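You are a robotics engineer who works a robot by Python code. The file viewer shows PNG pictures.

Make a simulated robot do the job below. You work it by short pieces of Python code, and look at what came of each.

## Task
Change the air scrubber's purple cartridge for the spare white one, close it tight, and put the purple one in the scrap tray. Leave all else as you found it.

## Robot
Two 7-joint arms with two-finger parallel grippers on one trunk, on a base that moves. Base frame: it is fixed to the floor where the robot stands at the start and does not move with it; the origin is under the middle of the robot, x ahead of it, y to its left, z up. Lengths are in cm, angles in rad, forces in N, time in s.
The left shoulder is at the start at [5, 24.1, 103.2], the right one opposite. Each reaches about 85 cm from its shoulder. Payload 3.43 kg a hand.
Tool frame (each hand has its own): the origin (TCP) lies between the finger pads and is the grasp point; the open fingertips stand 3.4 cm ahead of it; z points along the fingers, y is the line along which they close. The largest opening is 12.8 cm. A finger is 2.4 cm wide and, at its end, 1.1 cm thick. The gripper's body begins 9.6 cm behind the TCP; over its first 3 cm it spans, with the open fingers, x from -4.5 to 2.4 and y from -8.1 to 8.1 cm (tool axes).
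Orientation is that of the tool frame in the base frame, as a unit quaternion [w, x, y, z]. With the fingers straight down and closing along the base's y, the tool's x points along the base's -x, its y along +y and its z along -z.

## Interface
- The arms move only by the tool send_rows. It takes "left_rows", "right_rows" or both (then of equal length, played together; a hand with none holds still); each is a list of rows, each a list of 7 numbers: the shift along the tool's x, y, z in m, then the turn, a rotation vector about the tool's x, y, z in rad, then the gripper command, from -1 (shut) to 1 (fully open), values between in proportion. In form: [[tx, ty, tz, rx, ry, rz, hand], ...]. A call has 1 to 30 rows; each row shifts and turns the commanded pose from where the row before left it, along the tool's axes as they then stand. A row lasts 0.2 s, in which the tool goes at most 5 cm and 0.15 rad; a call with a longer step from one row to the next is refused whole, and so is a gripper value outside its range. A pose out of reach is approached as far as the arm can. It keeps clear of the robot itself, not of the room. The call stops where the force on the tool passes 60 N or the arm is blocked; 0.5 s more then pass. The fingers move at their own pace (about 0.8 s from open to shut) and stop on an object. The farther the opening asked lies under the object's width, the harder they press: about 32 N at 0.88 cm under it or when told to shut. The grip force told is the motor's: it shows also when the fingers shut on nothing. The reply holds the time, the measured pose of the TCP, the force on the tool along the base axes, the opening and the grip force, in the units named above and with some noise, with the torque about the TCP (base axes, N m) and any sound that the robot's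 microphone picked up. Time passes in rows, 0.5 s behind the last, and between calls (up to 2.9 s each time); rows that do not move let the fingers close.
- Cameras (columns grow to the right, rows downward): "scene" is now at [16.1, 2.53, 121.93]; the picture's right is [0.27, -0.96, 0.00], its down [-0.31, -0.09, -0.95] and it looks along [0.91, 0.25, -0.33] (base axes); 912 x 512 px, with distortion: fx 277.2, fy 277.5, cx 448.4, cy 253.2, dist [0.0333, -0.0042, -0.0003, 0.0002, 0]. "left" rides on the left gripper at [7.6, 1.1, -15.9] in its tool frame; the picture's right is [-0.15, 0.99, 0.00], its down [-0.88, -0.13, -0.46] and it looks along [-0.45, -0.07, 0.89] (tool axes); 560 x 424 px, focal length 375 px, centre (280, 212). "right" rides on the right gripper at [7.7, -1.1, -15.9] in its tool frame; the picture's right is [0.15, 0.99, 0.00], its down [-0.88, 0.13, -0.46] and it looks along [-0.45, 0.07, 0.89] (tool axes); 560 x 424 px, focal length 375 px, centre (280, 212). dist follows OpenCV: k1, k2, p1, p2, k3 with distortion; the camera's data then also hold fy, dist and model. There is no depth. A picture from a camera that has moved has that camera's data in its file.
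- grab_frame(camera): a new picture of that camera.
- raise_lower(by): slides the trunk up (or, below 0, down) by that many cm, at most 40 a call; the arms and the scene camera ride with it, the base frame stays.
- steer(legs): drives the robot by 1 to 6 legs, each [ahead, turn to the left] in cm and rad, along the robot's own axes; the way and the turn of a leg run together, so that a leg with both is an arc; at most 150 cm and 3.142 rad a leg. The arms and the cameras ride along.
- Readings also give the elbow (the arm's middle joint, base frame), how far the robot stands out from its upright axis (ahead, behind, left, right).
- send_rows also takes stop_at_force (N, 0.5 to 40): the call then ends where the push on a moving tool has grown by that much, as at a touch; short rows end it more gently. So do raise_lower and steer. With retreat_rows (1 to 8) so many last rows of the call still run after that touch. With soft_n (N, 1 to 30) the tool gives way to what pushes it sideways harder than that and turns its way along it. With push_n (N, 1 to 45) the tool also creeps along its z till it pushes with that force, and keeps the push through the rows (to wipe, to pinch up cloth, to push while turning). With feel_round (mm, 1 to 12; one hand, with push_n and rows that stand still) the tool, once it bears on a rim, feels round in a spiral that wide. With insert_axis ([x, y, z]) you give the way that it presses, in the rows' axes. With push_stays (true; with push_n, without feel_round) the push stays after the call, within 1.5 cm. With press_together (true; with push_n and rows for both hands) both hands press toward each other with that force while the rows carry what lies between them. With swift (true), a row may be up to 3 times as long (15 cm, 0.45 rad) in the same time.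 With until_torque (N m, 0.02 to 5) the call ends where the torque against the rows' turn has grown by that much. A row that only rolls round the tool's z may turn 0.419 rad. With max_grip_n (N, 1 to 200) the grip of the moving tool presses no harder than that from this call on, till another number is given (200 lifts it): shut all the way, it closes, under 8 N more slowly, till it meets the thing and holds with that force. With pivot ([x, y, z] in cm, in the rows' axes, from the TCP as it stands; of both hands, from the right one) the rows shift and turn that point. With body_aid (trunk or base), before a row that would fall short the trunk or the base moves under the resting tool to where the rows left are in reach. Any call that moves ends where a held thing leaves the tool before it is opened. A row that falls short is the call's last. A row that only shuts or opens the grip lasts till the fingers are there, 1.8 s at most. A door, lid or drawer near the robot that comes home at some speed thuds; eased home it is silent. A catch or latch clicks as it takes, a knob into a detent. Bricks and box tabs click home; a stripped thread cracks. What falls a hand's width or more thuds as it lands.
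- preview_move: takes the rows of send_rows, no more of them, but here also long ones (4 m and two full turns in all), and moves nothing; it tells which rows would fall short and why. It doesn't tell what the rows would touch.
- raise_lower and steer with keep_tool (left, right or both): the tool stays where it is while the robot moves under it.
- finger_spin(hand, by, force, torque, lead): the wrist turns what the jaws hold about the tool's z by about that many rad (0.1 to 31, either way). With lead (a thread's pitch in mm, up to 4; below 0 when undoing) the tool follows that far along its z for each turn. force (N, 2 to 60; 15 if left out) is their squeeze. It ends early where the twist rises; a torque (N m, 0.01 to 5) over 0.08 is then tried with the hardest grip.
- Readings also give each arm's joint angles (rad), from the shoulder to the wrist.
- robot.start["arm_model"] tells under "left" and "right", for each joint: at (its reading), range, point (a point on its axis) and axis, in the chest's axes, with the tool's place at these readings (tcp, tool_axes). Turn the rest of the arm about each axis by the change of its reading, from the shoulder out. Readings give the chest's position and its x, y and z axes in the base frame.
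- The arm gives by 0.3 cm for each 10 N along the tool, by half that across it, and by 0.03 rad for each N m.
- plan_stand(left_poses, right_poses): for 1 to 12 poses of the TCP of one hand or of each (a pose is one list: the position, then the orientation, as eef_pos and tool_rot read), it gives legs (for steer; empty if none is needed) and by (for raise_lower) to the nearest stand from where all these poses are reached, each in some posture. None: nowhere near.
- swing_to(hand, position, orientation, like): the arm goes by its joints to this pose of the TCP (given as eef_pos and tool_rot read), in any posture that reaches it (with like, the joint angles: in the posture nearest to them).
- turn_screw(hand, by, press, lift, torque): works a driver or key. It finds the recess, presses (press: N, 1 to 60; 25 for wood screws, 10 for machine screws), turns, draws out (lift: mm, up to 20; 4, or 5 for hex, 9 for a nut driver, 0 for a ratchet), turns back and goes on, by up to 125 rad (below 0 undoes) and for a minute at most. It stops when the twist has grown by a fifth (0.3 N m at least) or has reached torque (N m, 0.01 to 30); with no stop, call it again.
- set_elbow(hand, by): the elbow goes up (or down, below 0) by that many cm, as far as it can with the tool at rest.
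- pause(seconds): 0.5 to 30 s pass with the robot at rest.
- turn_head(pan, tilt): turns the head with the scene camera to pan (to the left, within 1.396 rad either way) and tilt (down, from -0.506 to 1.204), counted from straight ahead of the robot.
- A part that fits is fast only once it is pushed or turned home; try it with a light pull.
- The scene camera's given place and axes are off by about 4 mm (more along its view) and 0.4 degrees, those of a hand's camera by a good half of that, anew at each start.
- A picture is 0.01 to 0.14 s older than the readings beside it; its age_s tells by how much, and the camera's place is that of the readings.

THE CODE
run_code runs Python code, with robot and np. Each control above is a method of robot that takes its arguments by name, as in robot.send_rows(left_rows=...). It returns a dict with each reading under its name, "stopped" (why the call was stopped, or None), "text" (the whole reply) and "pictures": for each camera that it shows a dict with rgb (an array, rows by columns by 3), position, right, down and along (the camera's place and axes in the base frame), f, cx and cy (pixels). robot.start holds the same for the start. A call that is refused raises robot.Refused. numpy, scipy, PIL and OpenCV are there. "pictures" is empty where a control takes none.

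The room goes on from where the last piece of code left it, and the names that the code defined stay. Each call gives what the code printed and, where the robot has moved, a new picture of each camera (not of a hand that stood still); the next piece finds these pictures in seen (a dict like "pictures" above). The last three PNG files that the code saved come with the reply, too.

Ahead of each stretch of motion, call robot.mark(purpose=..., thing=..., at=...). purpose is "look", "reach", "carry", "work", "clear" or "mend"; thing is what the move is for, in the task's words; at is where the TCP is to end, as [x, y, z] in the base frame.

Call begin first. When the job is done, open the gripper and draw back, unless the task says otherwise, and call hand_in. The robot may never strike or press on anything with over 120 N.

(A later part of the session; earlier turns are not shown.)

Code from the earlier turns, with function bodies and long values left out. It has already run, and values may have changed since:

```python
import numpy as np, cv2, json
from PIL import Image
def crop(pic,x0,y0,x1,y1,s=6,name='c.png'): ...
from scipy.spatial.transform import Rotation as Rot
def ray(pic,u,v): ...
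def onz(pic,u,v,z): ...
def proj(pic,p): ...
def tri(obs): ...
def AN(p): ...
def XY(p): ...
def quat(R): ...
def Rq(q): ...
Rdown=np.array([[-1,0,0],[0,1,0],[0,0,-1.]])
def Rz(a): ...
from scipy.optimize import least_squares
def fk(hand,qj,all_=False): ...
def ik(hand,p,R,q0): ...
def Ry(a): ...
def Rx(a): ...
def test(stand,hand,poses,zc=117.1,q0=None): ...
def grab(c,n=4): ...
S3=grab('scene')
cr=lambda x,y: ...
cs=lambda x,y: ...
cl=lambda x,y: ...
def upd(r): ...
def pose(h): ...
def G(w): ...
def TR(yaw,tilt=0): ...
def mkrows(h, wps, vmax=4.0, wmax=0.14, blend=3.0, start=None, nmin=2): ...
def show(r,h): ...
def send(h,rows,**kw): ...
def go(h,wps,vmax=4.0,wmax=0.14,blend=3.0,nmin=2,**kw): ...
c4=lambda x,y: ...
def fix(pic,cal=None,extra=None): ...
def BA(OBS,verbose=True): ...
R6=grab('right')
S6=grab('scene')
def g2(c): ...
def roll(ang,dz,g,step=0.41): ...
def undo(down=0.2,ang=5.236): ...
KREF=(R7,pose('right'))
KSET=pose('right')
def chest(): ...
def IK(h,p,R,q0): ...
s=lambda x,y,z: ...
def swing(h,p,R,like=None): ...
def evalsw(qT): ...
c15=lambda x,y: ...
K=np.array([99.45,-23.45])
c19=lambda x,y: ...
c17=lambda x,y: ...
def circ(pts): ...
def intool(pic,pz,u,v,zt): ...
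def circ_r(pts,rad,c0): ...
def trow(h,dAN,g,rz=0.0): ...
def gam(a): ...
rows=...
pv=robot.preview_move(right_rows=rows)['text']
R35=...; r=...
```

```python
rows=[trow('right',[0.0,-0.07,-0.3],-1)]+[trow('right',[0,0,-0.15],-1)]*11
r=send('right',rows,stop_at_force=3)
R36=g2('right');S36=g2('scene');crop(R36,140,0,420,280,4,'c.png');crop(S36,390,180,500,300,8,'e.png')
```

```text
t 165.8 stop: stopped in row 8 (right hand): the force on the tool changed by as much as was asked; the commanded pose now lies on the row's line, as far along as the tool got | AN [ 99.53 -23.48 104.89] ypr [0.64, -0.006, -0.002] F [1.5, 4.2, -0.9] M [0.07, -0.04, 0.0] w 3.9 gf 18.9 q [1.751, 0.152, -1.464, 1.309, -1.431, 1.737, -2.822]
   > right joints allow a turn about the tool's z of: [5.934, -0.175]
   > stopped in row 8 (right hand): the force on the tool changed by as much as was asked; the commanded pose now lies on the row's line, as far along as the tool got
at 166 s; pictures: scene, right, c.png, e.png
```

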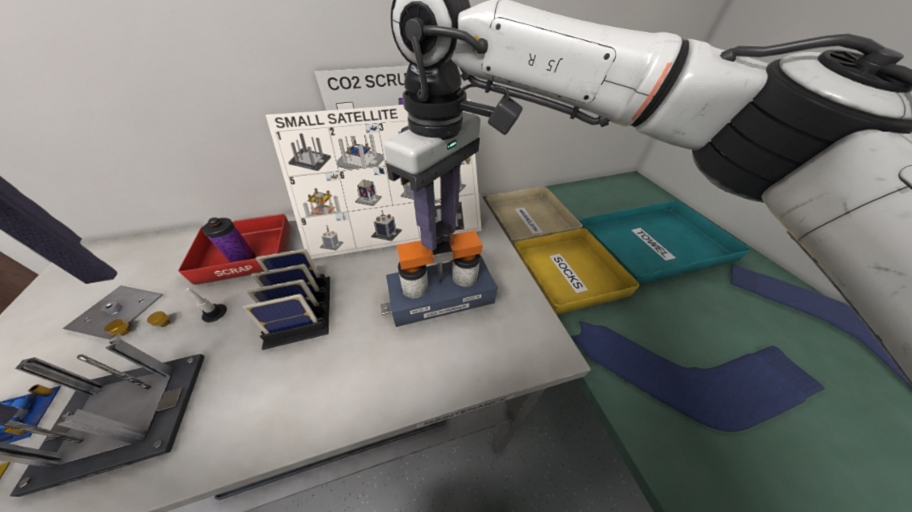

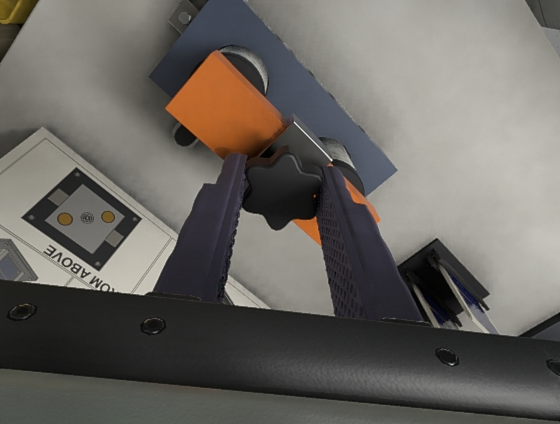

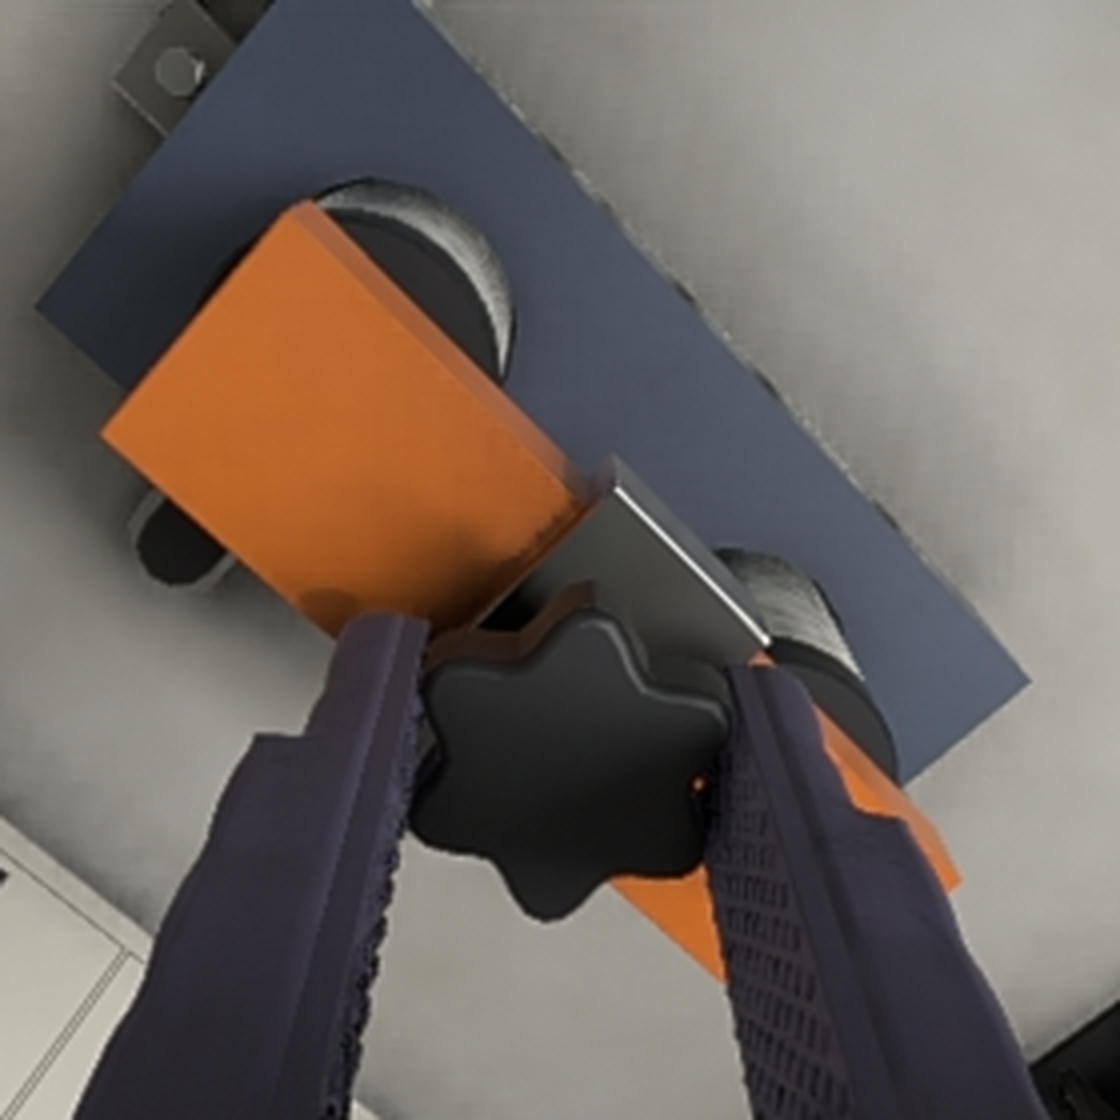

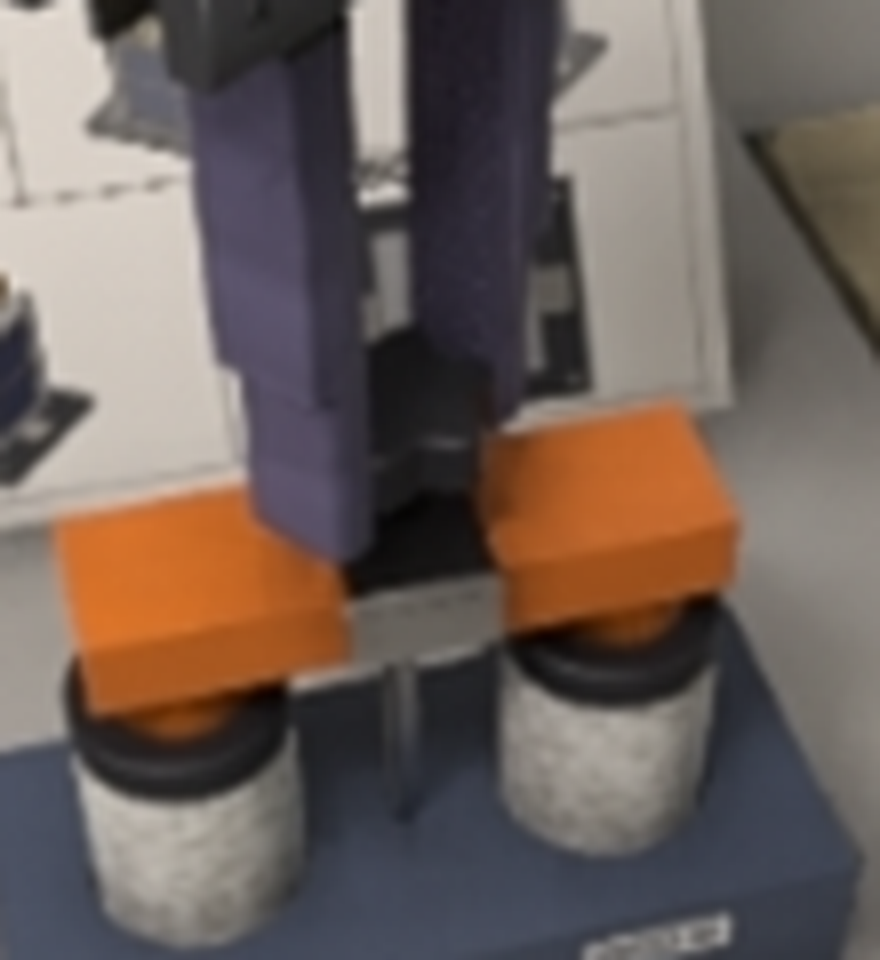

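```python
robot.mark(purpose="work",thing="scrubber's clamp knob (screw tight)",at=list(XY([*K,104.3])))
rows=[trow('right',[0.04,0.04,-0.05],-1)]+roll(5.236,0.10,-1,step=0.33)
r=send('right',rows,push_n=4,until_torque=0.4);TIGHT=5.236
R37=g2('right');S37=g2('scene');crop(R37,140,0,420,280,4,'c.png');crop(S37,390,180,500,300,8,'e.png')
```

```text
t 169.9 stop: None | AN [ 99.33 -23.44 104.65] ypr [1.679, 0.001, 0.002] F [-1.6, 1.0, 2.6] M [-0.01, -0.01, 0.04] w 3.9 gf 18.8 q [1.927, 0.138, -1.733, 1.299, -1.201, 1.564, 2.374]
   > right joints allow a turn about the tool's z of: [0.698, -5.411]
at 170 s; pictures: scene, right, c.png, e.png
```

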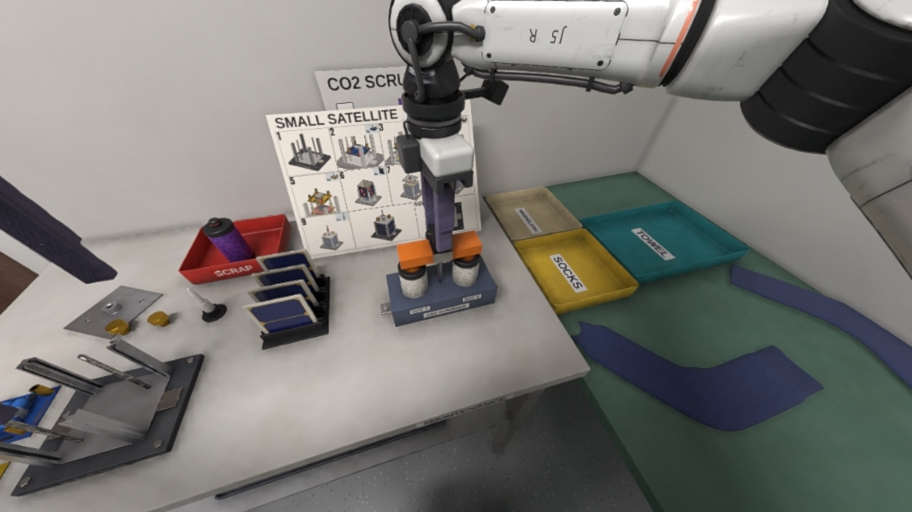

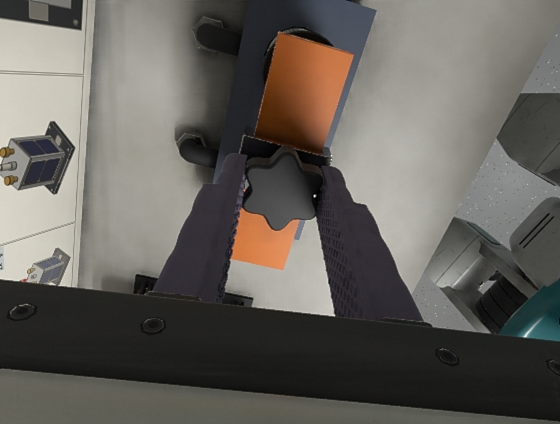

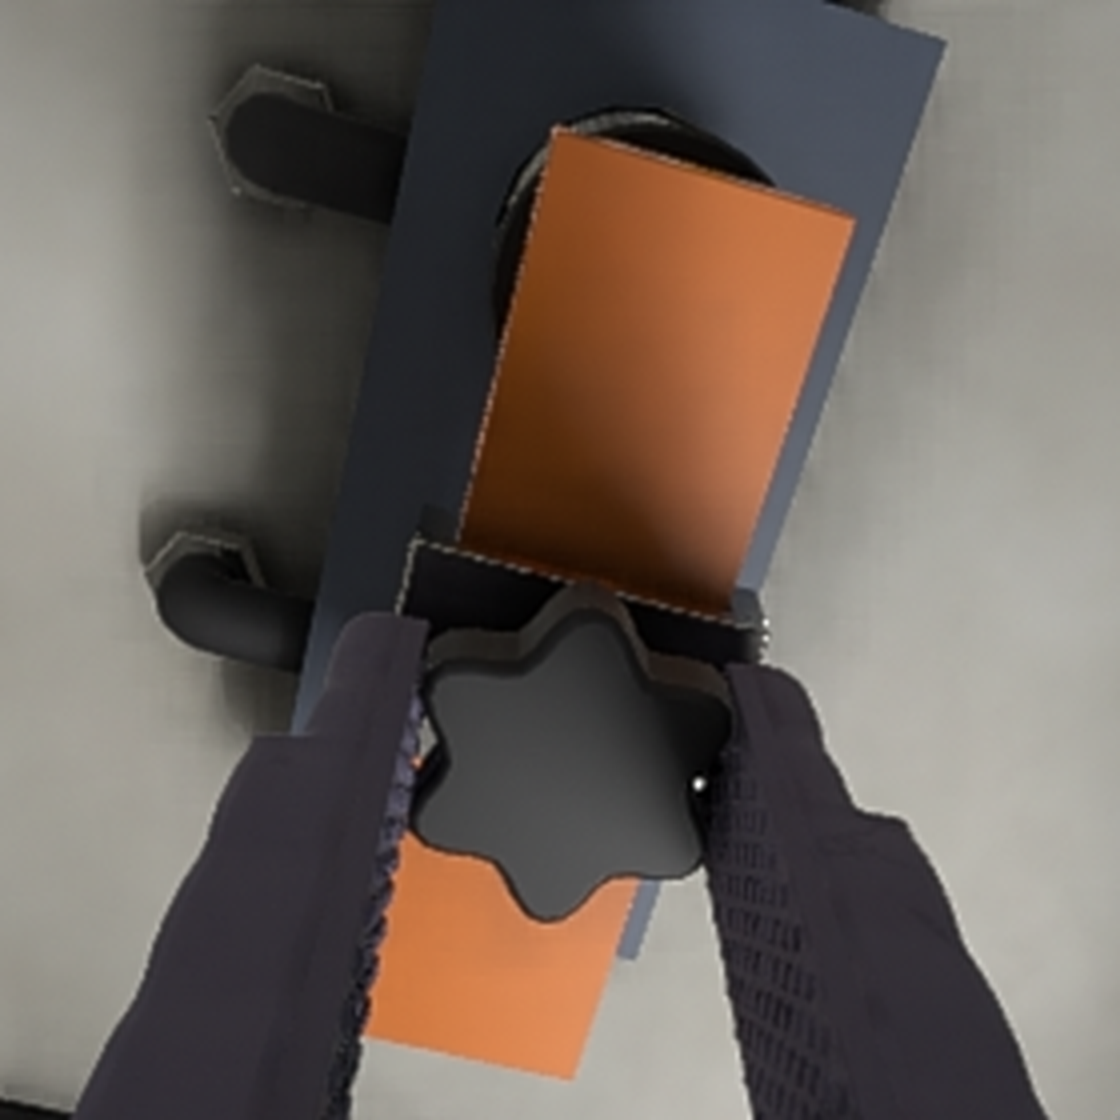

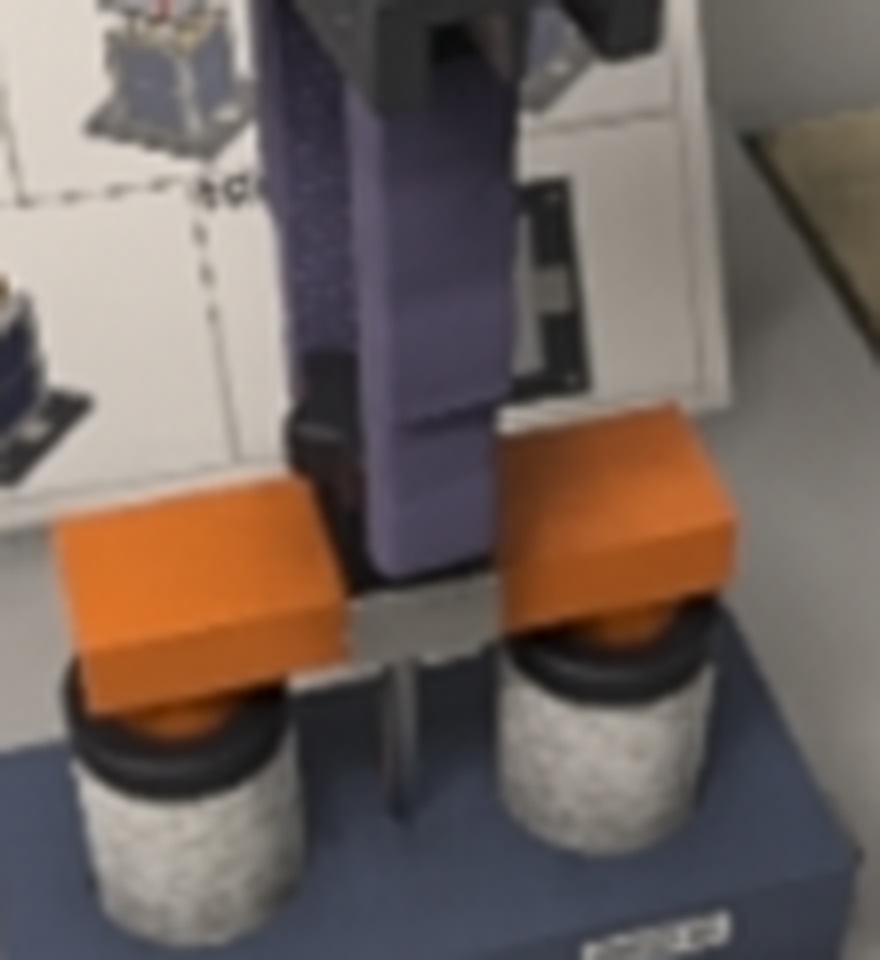

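```python
r=send('right',[[0,0,-0.0015,0,0,0,-1]]*2+[[0,0,0,0,0,0,-1]]*3)
```

```text
t 170.9 stop: None | AN [ 99.33 -23.44 104.65] ypr [1.679, 0.002, -0.001] F [-0.2, 1.9, -3.6] M [0.03, -0.03, 0.02] w 3.9 gf 19.1 q [1.927, 0.14, -1.733, 1.304, -1.201, 1.562, 2.375]
   > left_mean force: [0.07, 0.0, 0.48]
   > right_mean force: [-1.29, 2.77, -3.48]
   > right joints allow a turn about the tool's z of: [0.698, -5.411]
at 171 s; pictures: scene
```

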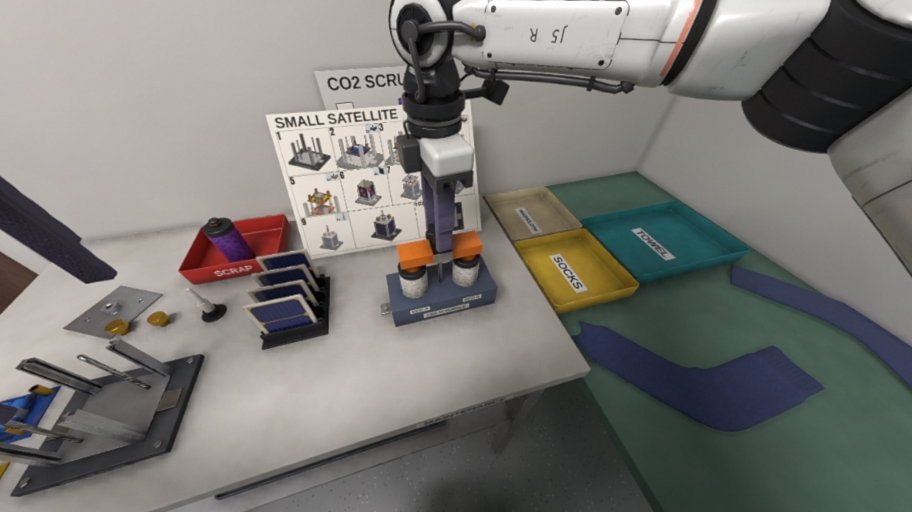

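```python
def doup(down=0.0,ang=5.236,step=0.41):
    global TIGHT
    r=send('right',[[0,0,0,0,0,0,G(5.3)]]+roll(-ang,down,G(5.3))+[[0,0,0,0,0,0,-1]],max_grip_n=18)
    if r['stopped']: return r
    y0=Rot.from_matrix(pose('right')[1]@Rdown.T).as_euler('ZYX')[0]
    r=send('right',roll(ang,0.10,-1,step),until_torque=0.25)
    y1=Rot.from_matrix(pose('right')[1]@Rdown.T).as_euler('ZYX')[0];TIGHT+=(y0-y1+0.1)%(2*np.pi)-0.1
    print('== turns',round(TIGHT/6.283,2));return r
for i in range(3):
    r=doup(0.15 if i==0 else 0.0)
    if r['stopped']: break
R38=g2('right');S38=g2('scene');crop(R38,140,0,420,280,4,'c.png');crop(S38,390,180,500,300,8,'e.png')
```

```text
t 176.3 stop: None | AN [ 99.45 -23.45 104.56] ypr [0.637, -0.006, 0.001] F [-0.4, 0.2, 0.4] M [0.01, -0.02, 0.03] w 3.92 gf 15.0 q [1.716, 0.148, -1.421, 1.312, -1.473, 1.766, -2.817]
   > right joints allow a turn about the tool's z of: [5.934, -0.175]
t 179.5 stop: None | AN [ 99.43 -23.49 104.56] ypr [1.683, 0.003, 0.001] F [0.1, -1.2, 0.3] M [0.1, 0.02, -0.02] w 3.92 gf 15.4 q [1.908, 0.141, -1.709, 1.302, -1.227, 1.58, 2.374]
   > right joints allow a turn about the tool's z of: [0.698, -5.411]
== turns 1.67
t 184.5 stop: None | AN [ 99.31 -23.54 104.58] ypr [0.64, 0.001, -0.002] F [-2.2, -0.1, -0.9] M [-0.03, 0.14, 0.03] w 3.92 gf 16.1 q [1.717, 0.143, -1.426, 1.307, -1.473, 1.768, -2.815]
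   > right joints allow a turn about the tool's z of: [5.934, -0.175]
t 187.6 stop: None | AN [ 99.45 -23.46 104.5 ] ypr [1.682, 0.002, -0.001] F [-1.1, 2.0, 0.8] M [-0.03, 0.03, 0.07] w 3.92 gf 15.4 q [1.906, 0.145, -1.709, 1.309, -1.232, 1.576, 2.382]
   > right joints allow a turn about the tool's z of: [0.698, -5.411]
== turns 2.5
t 192.7 stop: None | AN [ 99.28 -23.46 104.28] ypr [0.64, -0.006, -0.002] F [-0.3, 0.7, -0.4] M [0.0, -0.03, -0.01] w 3.92 gf 18.8 q [1.709, 0.148, -1.421, 1.319, -1.482, 1.765, -2.813]
   > right joints allow a turn about the tool's z of: [5.934, -0.175]
t 196.5 stop: None | AN [ 99.39 -23.6  104.27] ypr [1.683, 0.0, 0.0] F [-1.8, 0.4, 0.7] M [0.08, -0.03, -0.02] w 3.89 gf 18.4 q [1.894, 0.147, -1.695, 1.309, -1.243, 1.583, 2.382]
   > right joints allow a turn about the tool's z of: [0.698, -5.411]
== turns 3.33
at 197 s; pictures: scene, right, c.png, e.png
```

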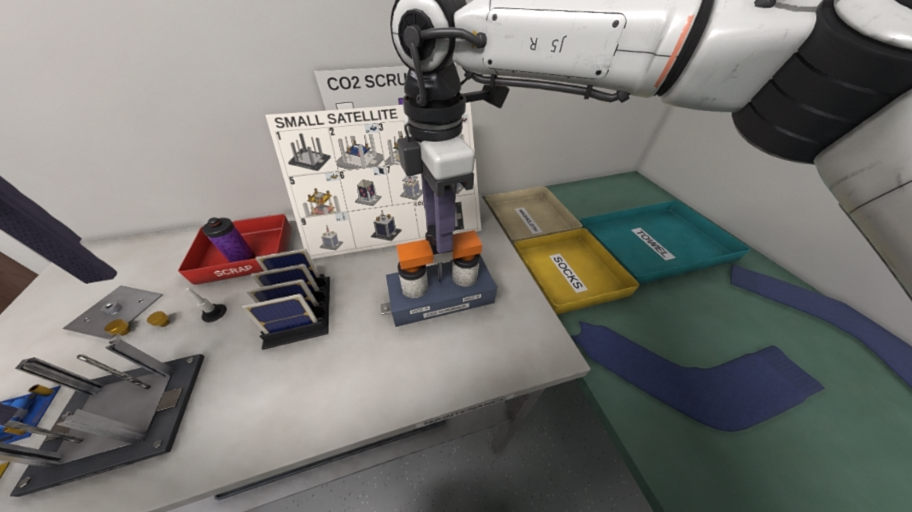

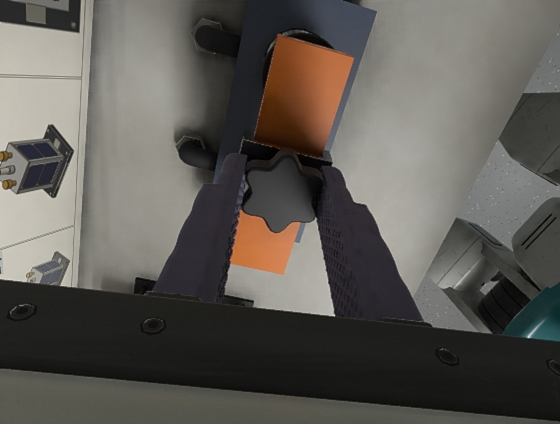

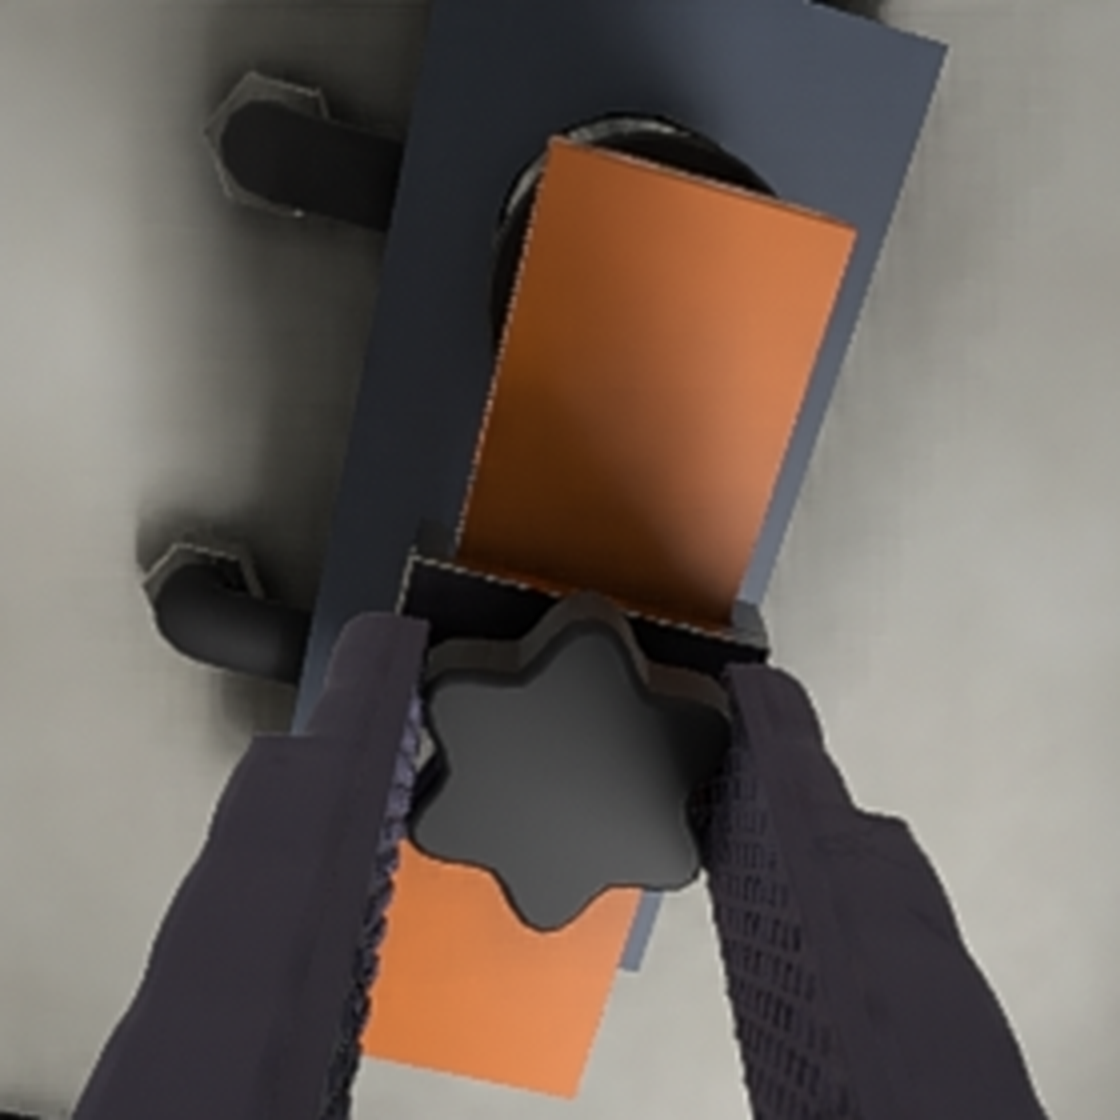

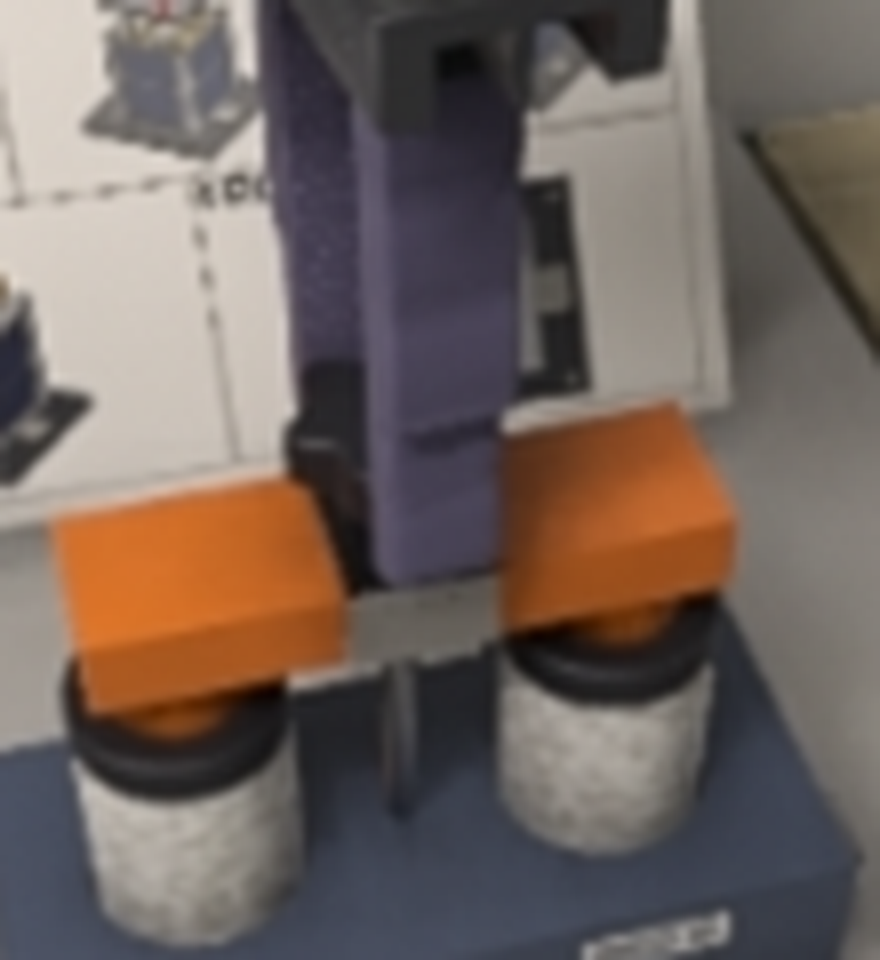

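```python
def yaw(): return Rot.from_matrix(pose('right')[1]@Rdown.T).as_euler('ZYX')[0]
r=send('right',[[0,0,0,0,0,0,G(5.3)]]+roll(-5.236,-0.1,G(5.3))+[[0,0,0,0,0,0,-1]],max_grip_n=200)
y0=yaw()
r=send('right',roll(5.236,0.10,-1,0.19),until_torque=0.25)
TIGHT+=(y0-yaw()+0.1)%(2*np.pi)-0.1;print('turns',TIGHT/6.283)
R39=g2('right');S39=g2('scene');crop(R39,140,0,420,280,4,'c.png');crop(S39,390,180,500,300,8,'e.png')
```

```text
t 201.8 stop: None | AN [ 99.42 -23.41 104.7 ] ypr [0.64, -0.001, 0.002] F [-2.9, 1.2, 1.5] M [-0.02, 0.02, -0.01] w 3.88 gf 32.2 q [1.717, 0.145, -1.424, 1.307, -1.471, 1.766, -2.819]
   > right joints allow a turn about the tool's z of: [5.934, -0.175]
t 208.0 stop: stopped in row 27 (right hand): the torque grew by the amount asked; the commanded pose is now the measured one | AN [ 99.5  -23.5  104.63] ypr [2.079, 0.002, -0.001] F [0.5, 0.6, 0.6] M [0.06, 0.27, -0.24] w 3.88 gf 31.5 q [1.881, 0.147, -1.67, 1.306, -1.262, 1.602, 1.991]
   > right joints allow a turn about the tool's z of: [1.047, -4.887]
   > stopped in row 27 (right hand): the torque grew by the amount asked; the commanded pose is now the measured one
turns 4.105813425973898
at 208 s; pictures: scene, right, c.png, e.png
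```

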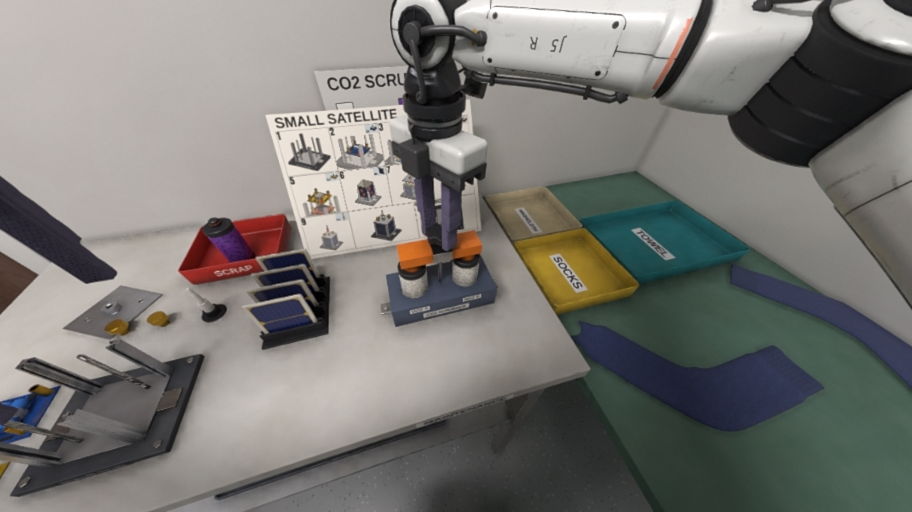

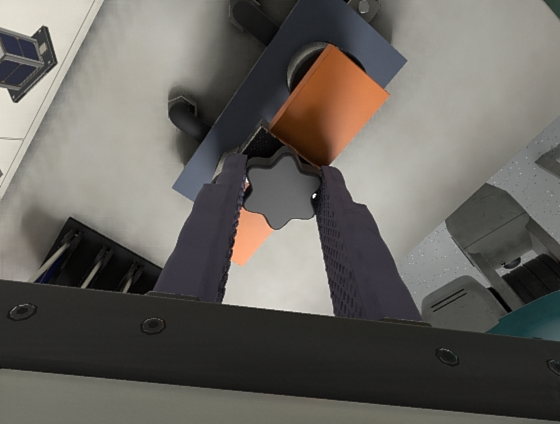

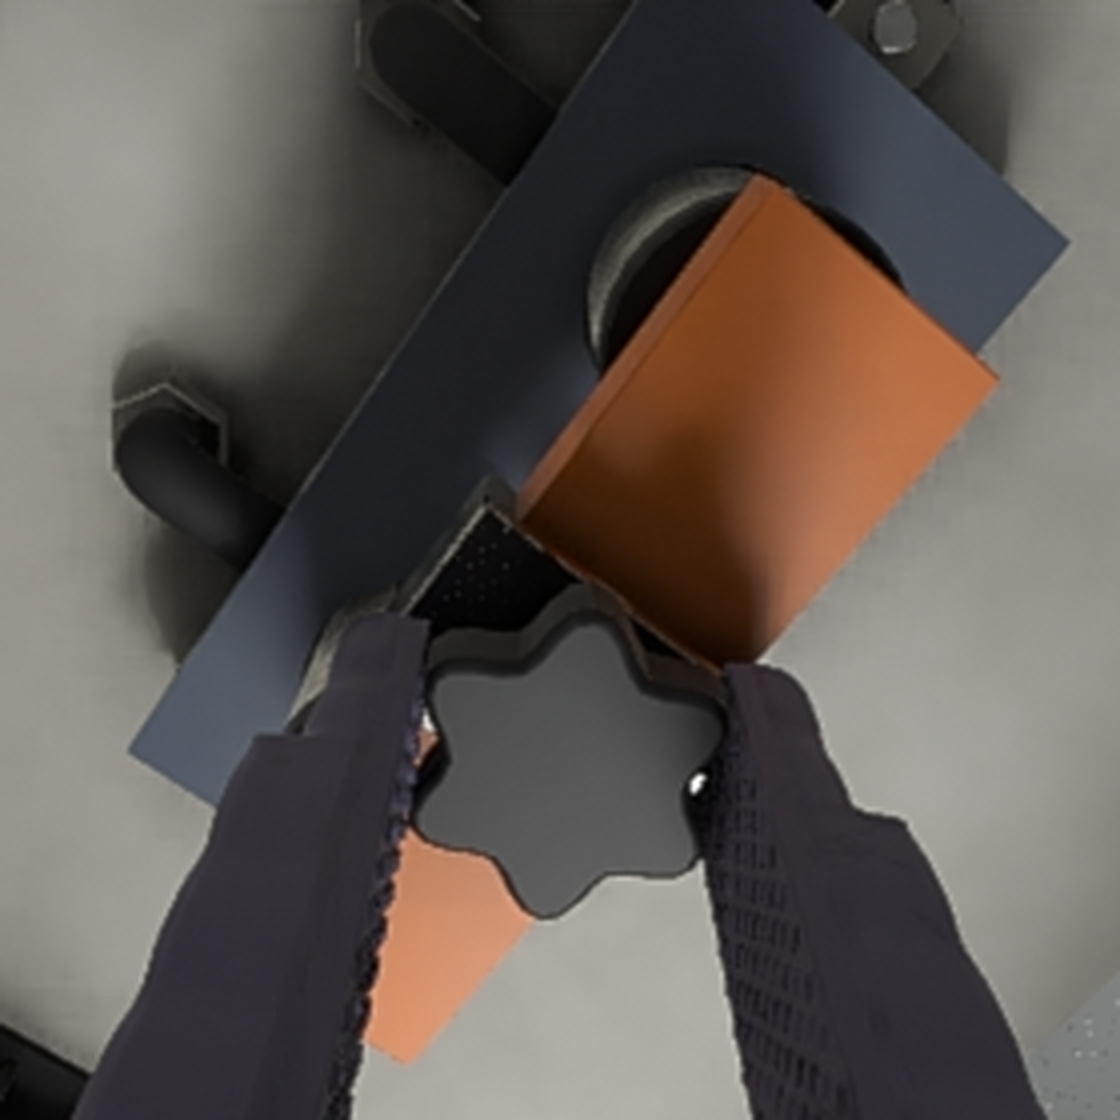

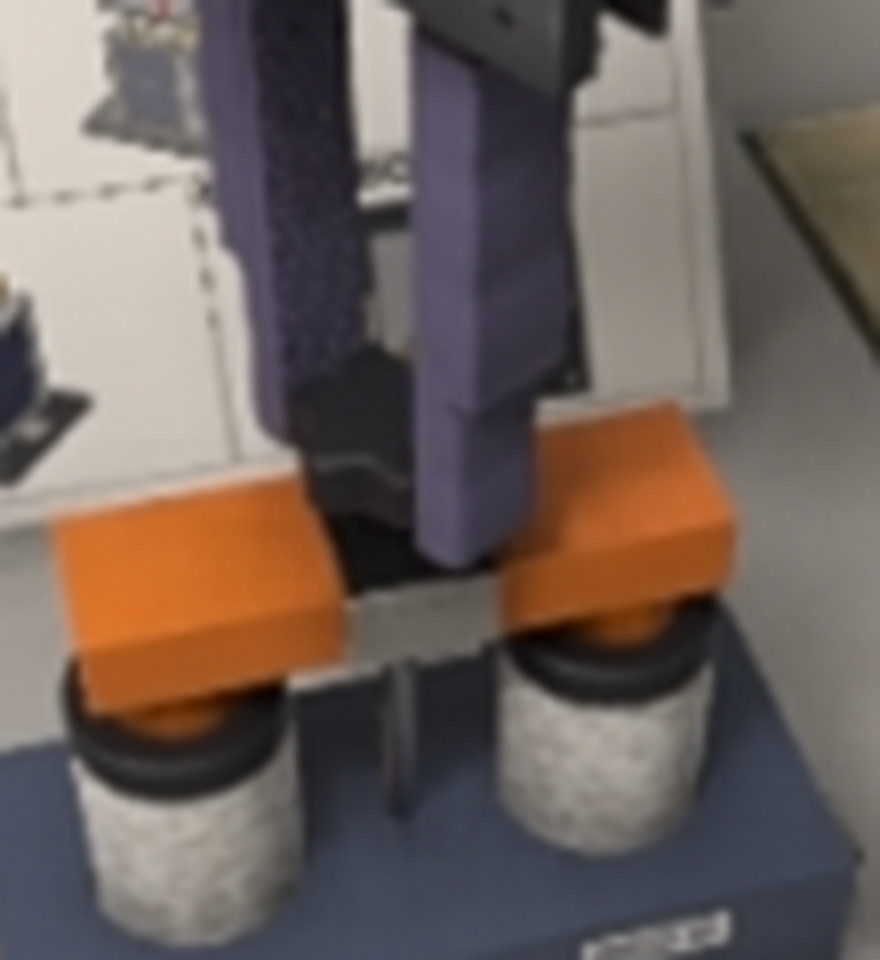

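```python
print(r['text'])
for i in range(3):
    r=send('right',[[0,0,0,0,0,0.02,-1]]*2)
    if r['stopped'] or r['right_moment'][2]>0.4: break
R40=g2('right');crop(R40,140,0,420,280,4,'c.png')
```

```text
t: 208.0
left_eef_pos: [67.85, 57.79, 112.11]
left_tool_rot: [-0.001, 0.871, -0.491, 0.004]
left_wrist_force: [-0.7, 0.3, -0.9]
left_moment: [0.01, 0.01, -0.02]
left_grip_width: 12.58
left_grasp_force: 0.0
left_joint angles: [2.161, 1.377, -1.503, 2.175, -1.077, 2.014, -0.436]
left_elbow: [45.05, 71.42, 121.67]
right_eef_pos: [97.21, 31.68, 104.63]
right_tool_rot: [0.0, 0.967, -0.255, 0.001]
right_wrist_force: [0.5, 0.6, 0.6]
right_moment: [0.06, 0.27, -0.24]
right_grip_width: 3.88
right_grasp_force: 31.5
right_joint angles: [1.881, 0.147, -1.67, 1.306, -1.262, 1.602, 1.991]
right_elbow: [92.6, 1.86, 126.62]
right joints allow a turn about the tool's z of: [1.047, -4.887]
trunk travel left (down, up): [-34.4, 5.7]
robot x, y, heading: [51.34, 16.15, 0.325]
stands out: [56.9, 28.0, 60.5, 32.9]
chest position: [50.97, 16.12, 117.29]
chest axes: [[0.9474, 0.3202, 0.0001], [-0.3202, 0.9474, -0.0001], [-0.0001, 0.0001, 1.0]]
head pan, tilt: [-0.049, 0.798]
stopped in row 27 (right hand): the torque grew by the amount asked; the commanded pose is now the measured one
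t 208.7 stop: None | AN [ 99.51 -23.51 104.63] ypr [2.052, -0.001, -0.002] F [1.3, 0.4, -0.1] M [-0.13, 0.18, 0.25] w 3.88 gf 32.0 q [1.883, 0.147, -1.67, 1.306, -1.26, 1.6, 2.016]
   > right joints allow a turn about the tool's z of: [1.047, -5.061]
t 209.6 stop: None | AN [ 99.51 -23.51 104.63] ypr [2.012, 0.0, 0.0] F [0.3, 2.1, 0.0] M [-0.26, -0.07, 0.2] w 3.88 gf 31.8 q [1.885, 0.147, -1.674, 1.306, -1.257, 1.599, 2.058]
   > right joints allow a turn about the tool's z of: [1.396, -5.061]
t 210.3 stop: None | AN [ 99.5  -23.51 104.63] ypr [1.971, 0.0, 0.0] F [-0.1, 1.5, -1.2] M [-0.37, 0.0, 0.22] w 3.88 gf 32.4 q [1.887, 0.147, -1.677, 1.306, -1.255, 1.597, 2.094]
   > right joints allow a turn about the tool's z of: [0.873, -5.061]
at 210 s; pictures: scene, right, c.png
```

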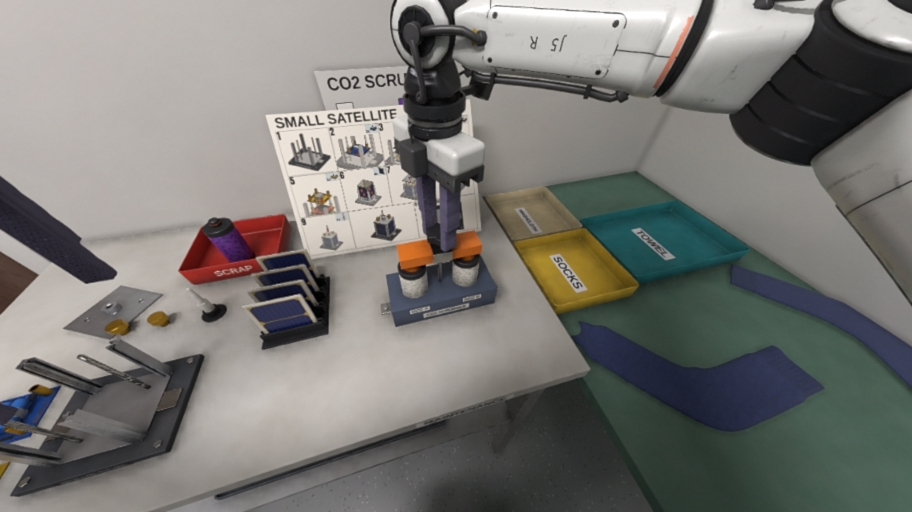

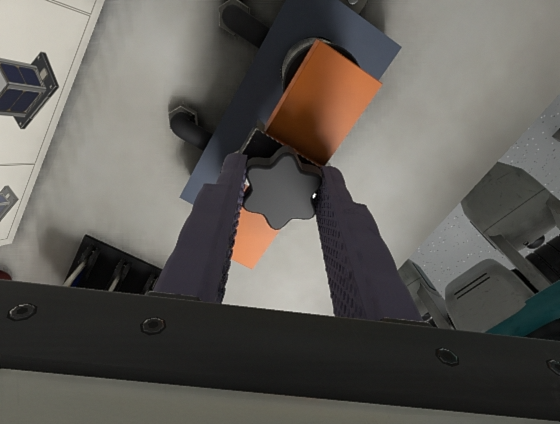

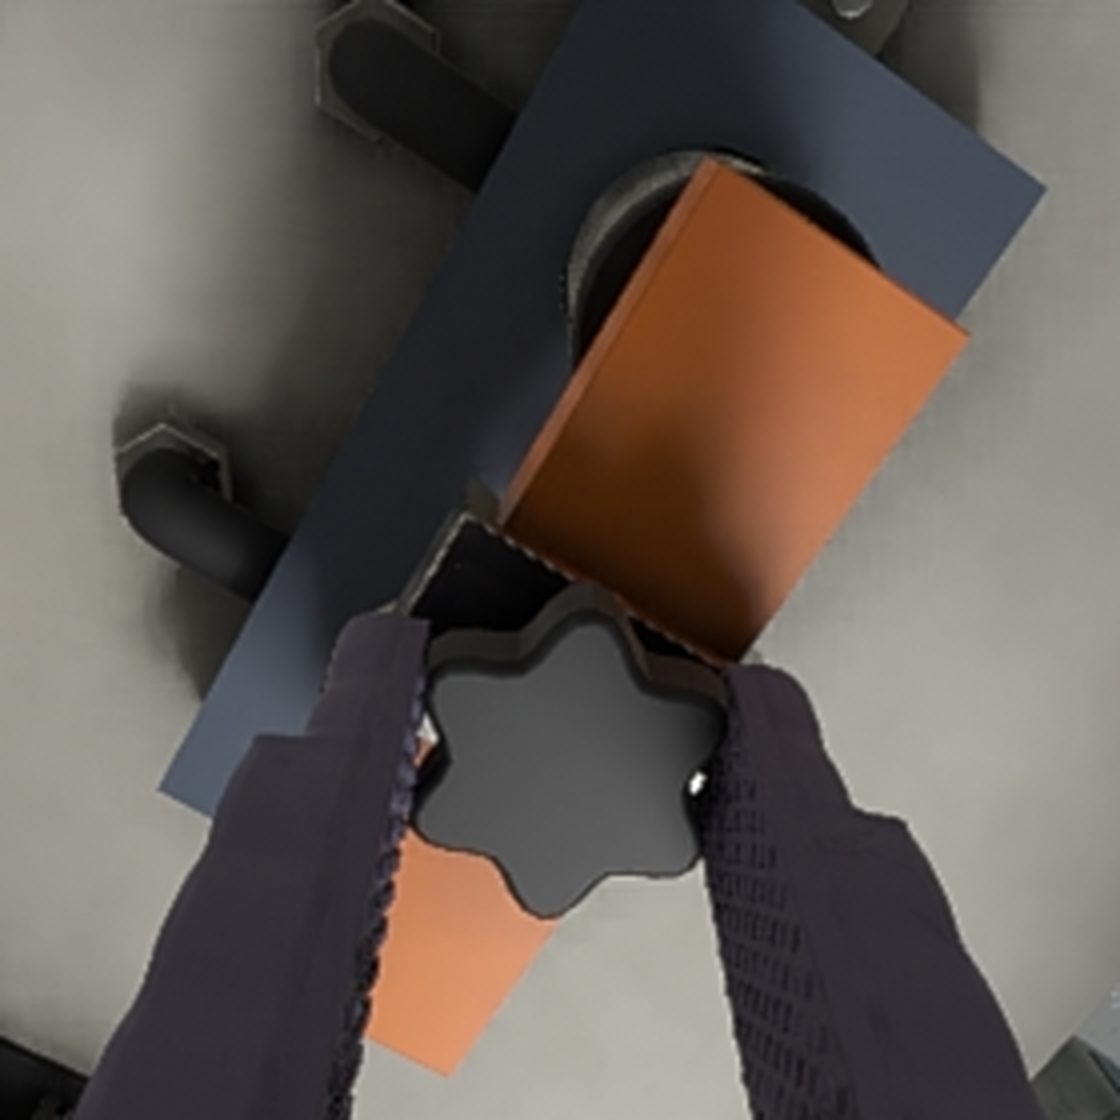

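```python
crop(R6,140,0,420,280,4,'d.png')
def knobz(pic,ft,kc):
    f=fix(pic)
    def res(x):
        g=dict(f);g['position']=f['position']+x[:3];Rr=Rz(x[3]);g['right'],g['down'],g['along']=Rr@f['right'],Rr@f['down'],Rr@f['along']
        o=[proj(g,XY(p_))-[140+u/4,v/4] for p_,(u,v) in ft]+[proj(g,XY([99.45,-23.42,x[4]]))-[140+kc[0]/4,kc[1]/4]]
        return np.concatenate(o)
    s=least_squares(res,[0,0,0,0,103]);return s.x,np.abs(s.fun).max()
M={'FR':[97.5,-30.42,99.8],'BR':[101.5,-30.40,99.8],'FL':[97.4,-16.44,99.8],'BL':[101.4,-16.42,99.8],'bFR':[95.02,-33.45,90.15],'bBL':[103.88,-13.39,90.15]}
print('now',knobz(R40,[(M['BR'],(717,165)),(M['FR'],(972,336)),(M['FL'],(447,1077)),(M['bFR'],(1047,187)),(M['bBL'],(159,791))],(567,764)))
print('3.33',knobz(R38,[(M['BR'],(552,141)),(M['FR'],(858,231)),(M['FL'],(577,1101)),(M['bFR'],(949,45))],(567,775)))
print('0.83',knobz(R37,[(M['BR'],(556,129)),(M['FR'],(857,217)),(M['FL'],(573,1081)),(M['bFR'],(947,41))],(568,765)))
```

```text
now (array([  0.05,   0.18,  -0.07,   0.  , 102.6 ]), np.float64(0.8602572561960073))
3.33 (array([  0.21,   0.1 ,  -0.1 ,  -0.  , 102.64]), np.float64(0.6242047819238508))
0.83 (array([  0.27,   0.27,   0.05,   0.01, 103.03]), np.float64(0.8046781428610075))
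at 210 s; pictures: d.png
```

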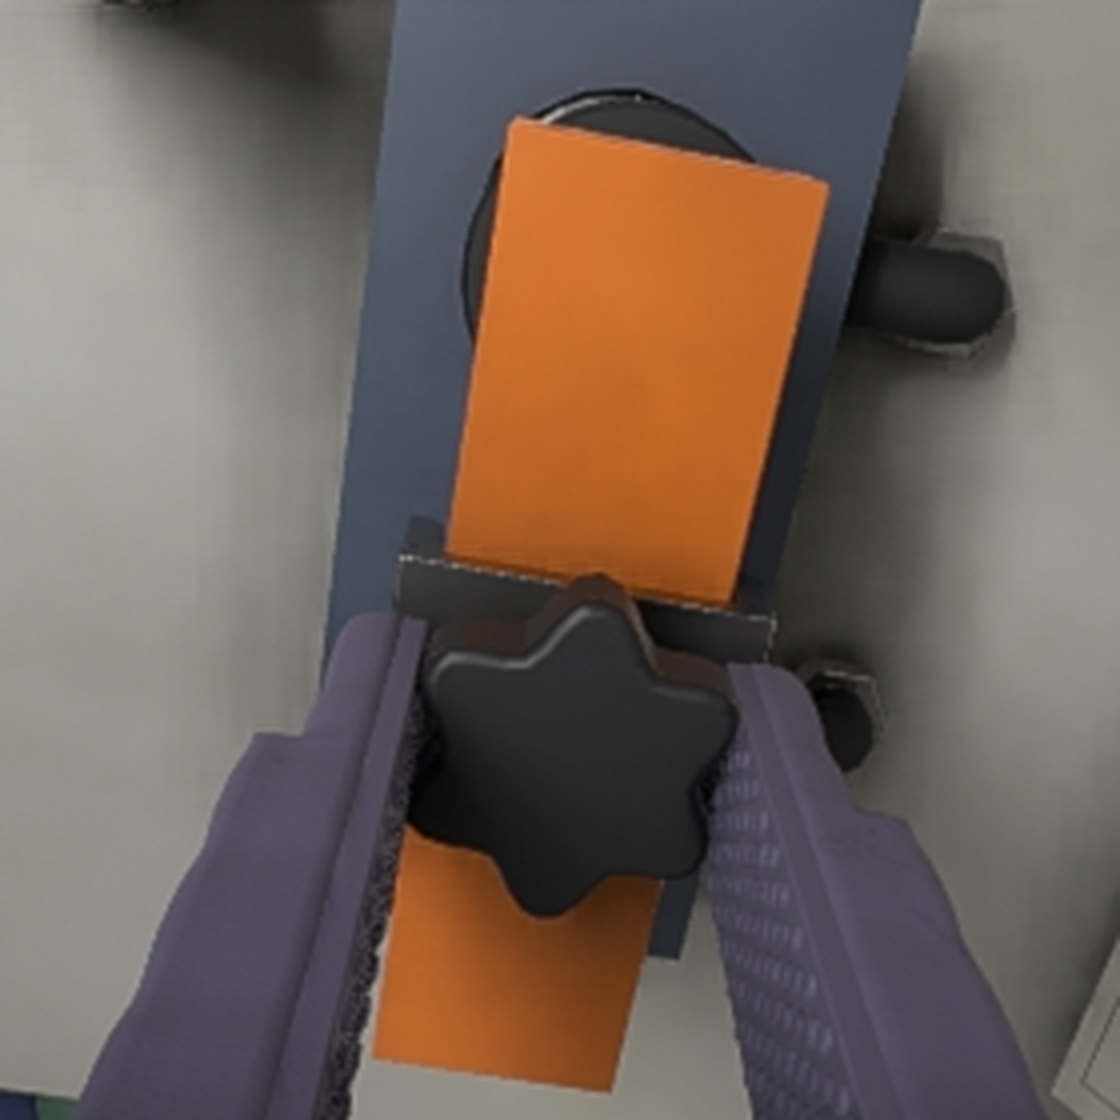

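```python
M['bBR']=[104.0,-33.45,90.15]
x,e=knobz(R6,[(M['FL'],(510,124)),(M['BL'],(831,186)),(M['FR'],(372,1057)),(M['BR'],(612,1093)),(M['bBR'],(680,961))],(570,761));print('orig',x,e,R6['position'][2]+x[2])
print('cam z now',R40['position'][2]-0.07,'3.33',R38['position'][2]-0.1,'0.83',R37['position'][2]+0.05)
S40=g2('scene')
Image.fromarray(gam(np.hstack([p_['rgb'][212:268,415:465] for p_ in (S3,S6,S40)]))).resize((1500,560),Image.LANCZOS).save('c.png')
Image.fromarray(gam(np.hstack([p_['rgb'][135:240,230:335] for p_ in (R6,R40)]))).resize((1470,735),Image.LANCZOS).save('d.png')
```

```text
orig [ -0.07   0.05  -0.12   0.   102.59] 0.7454987317555322 120.07019842411563
cam z now 120.58000000000001 3.33 120.28 0.83 120.69
at 210 s; pictures: c.png, d.png
```

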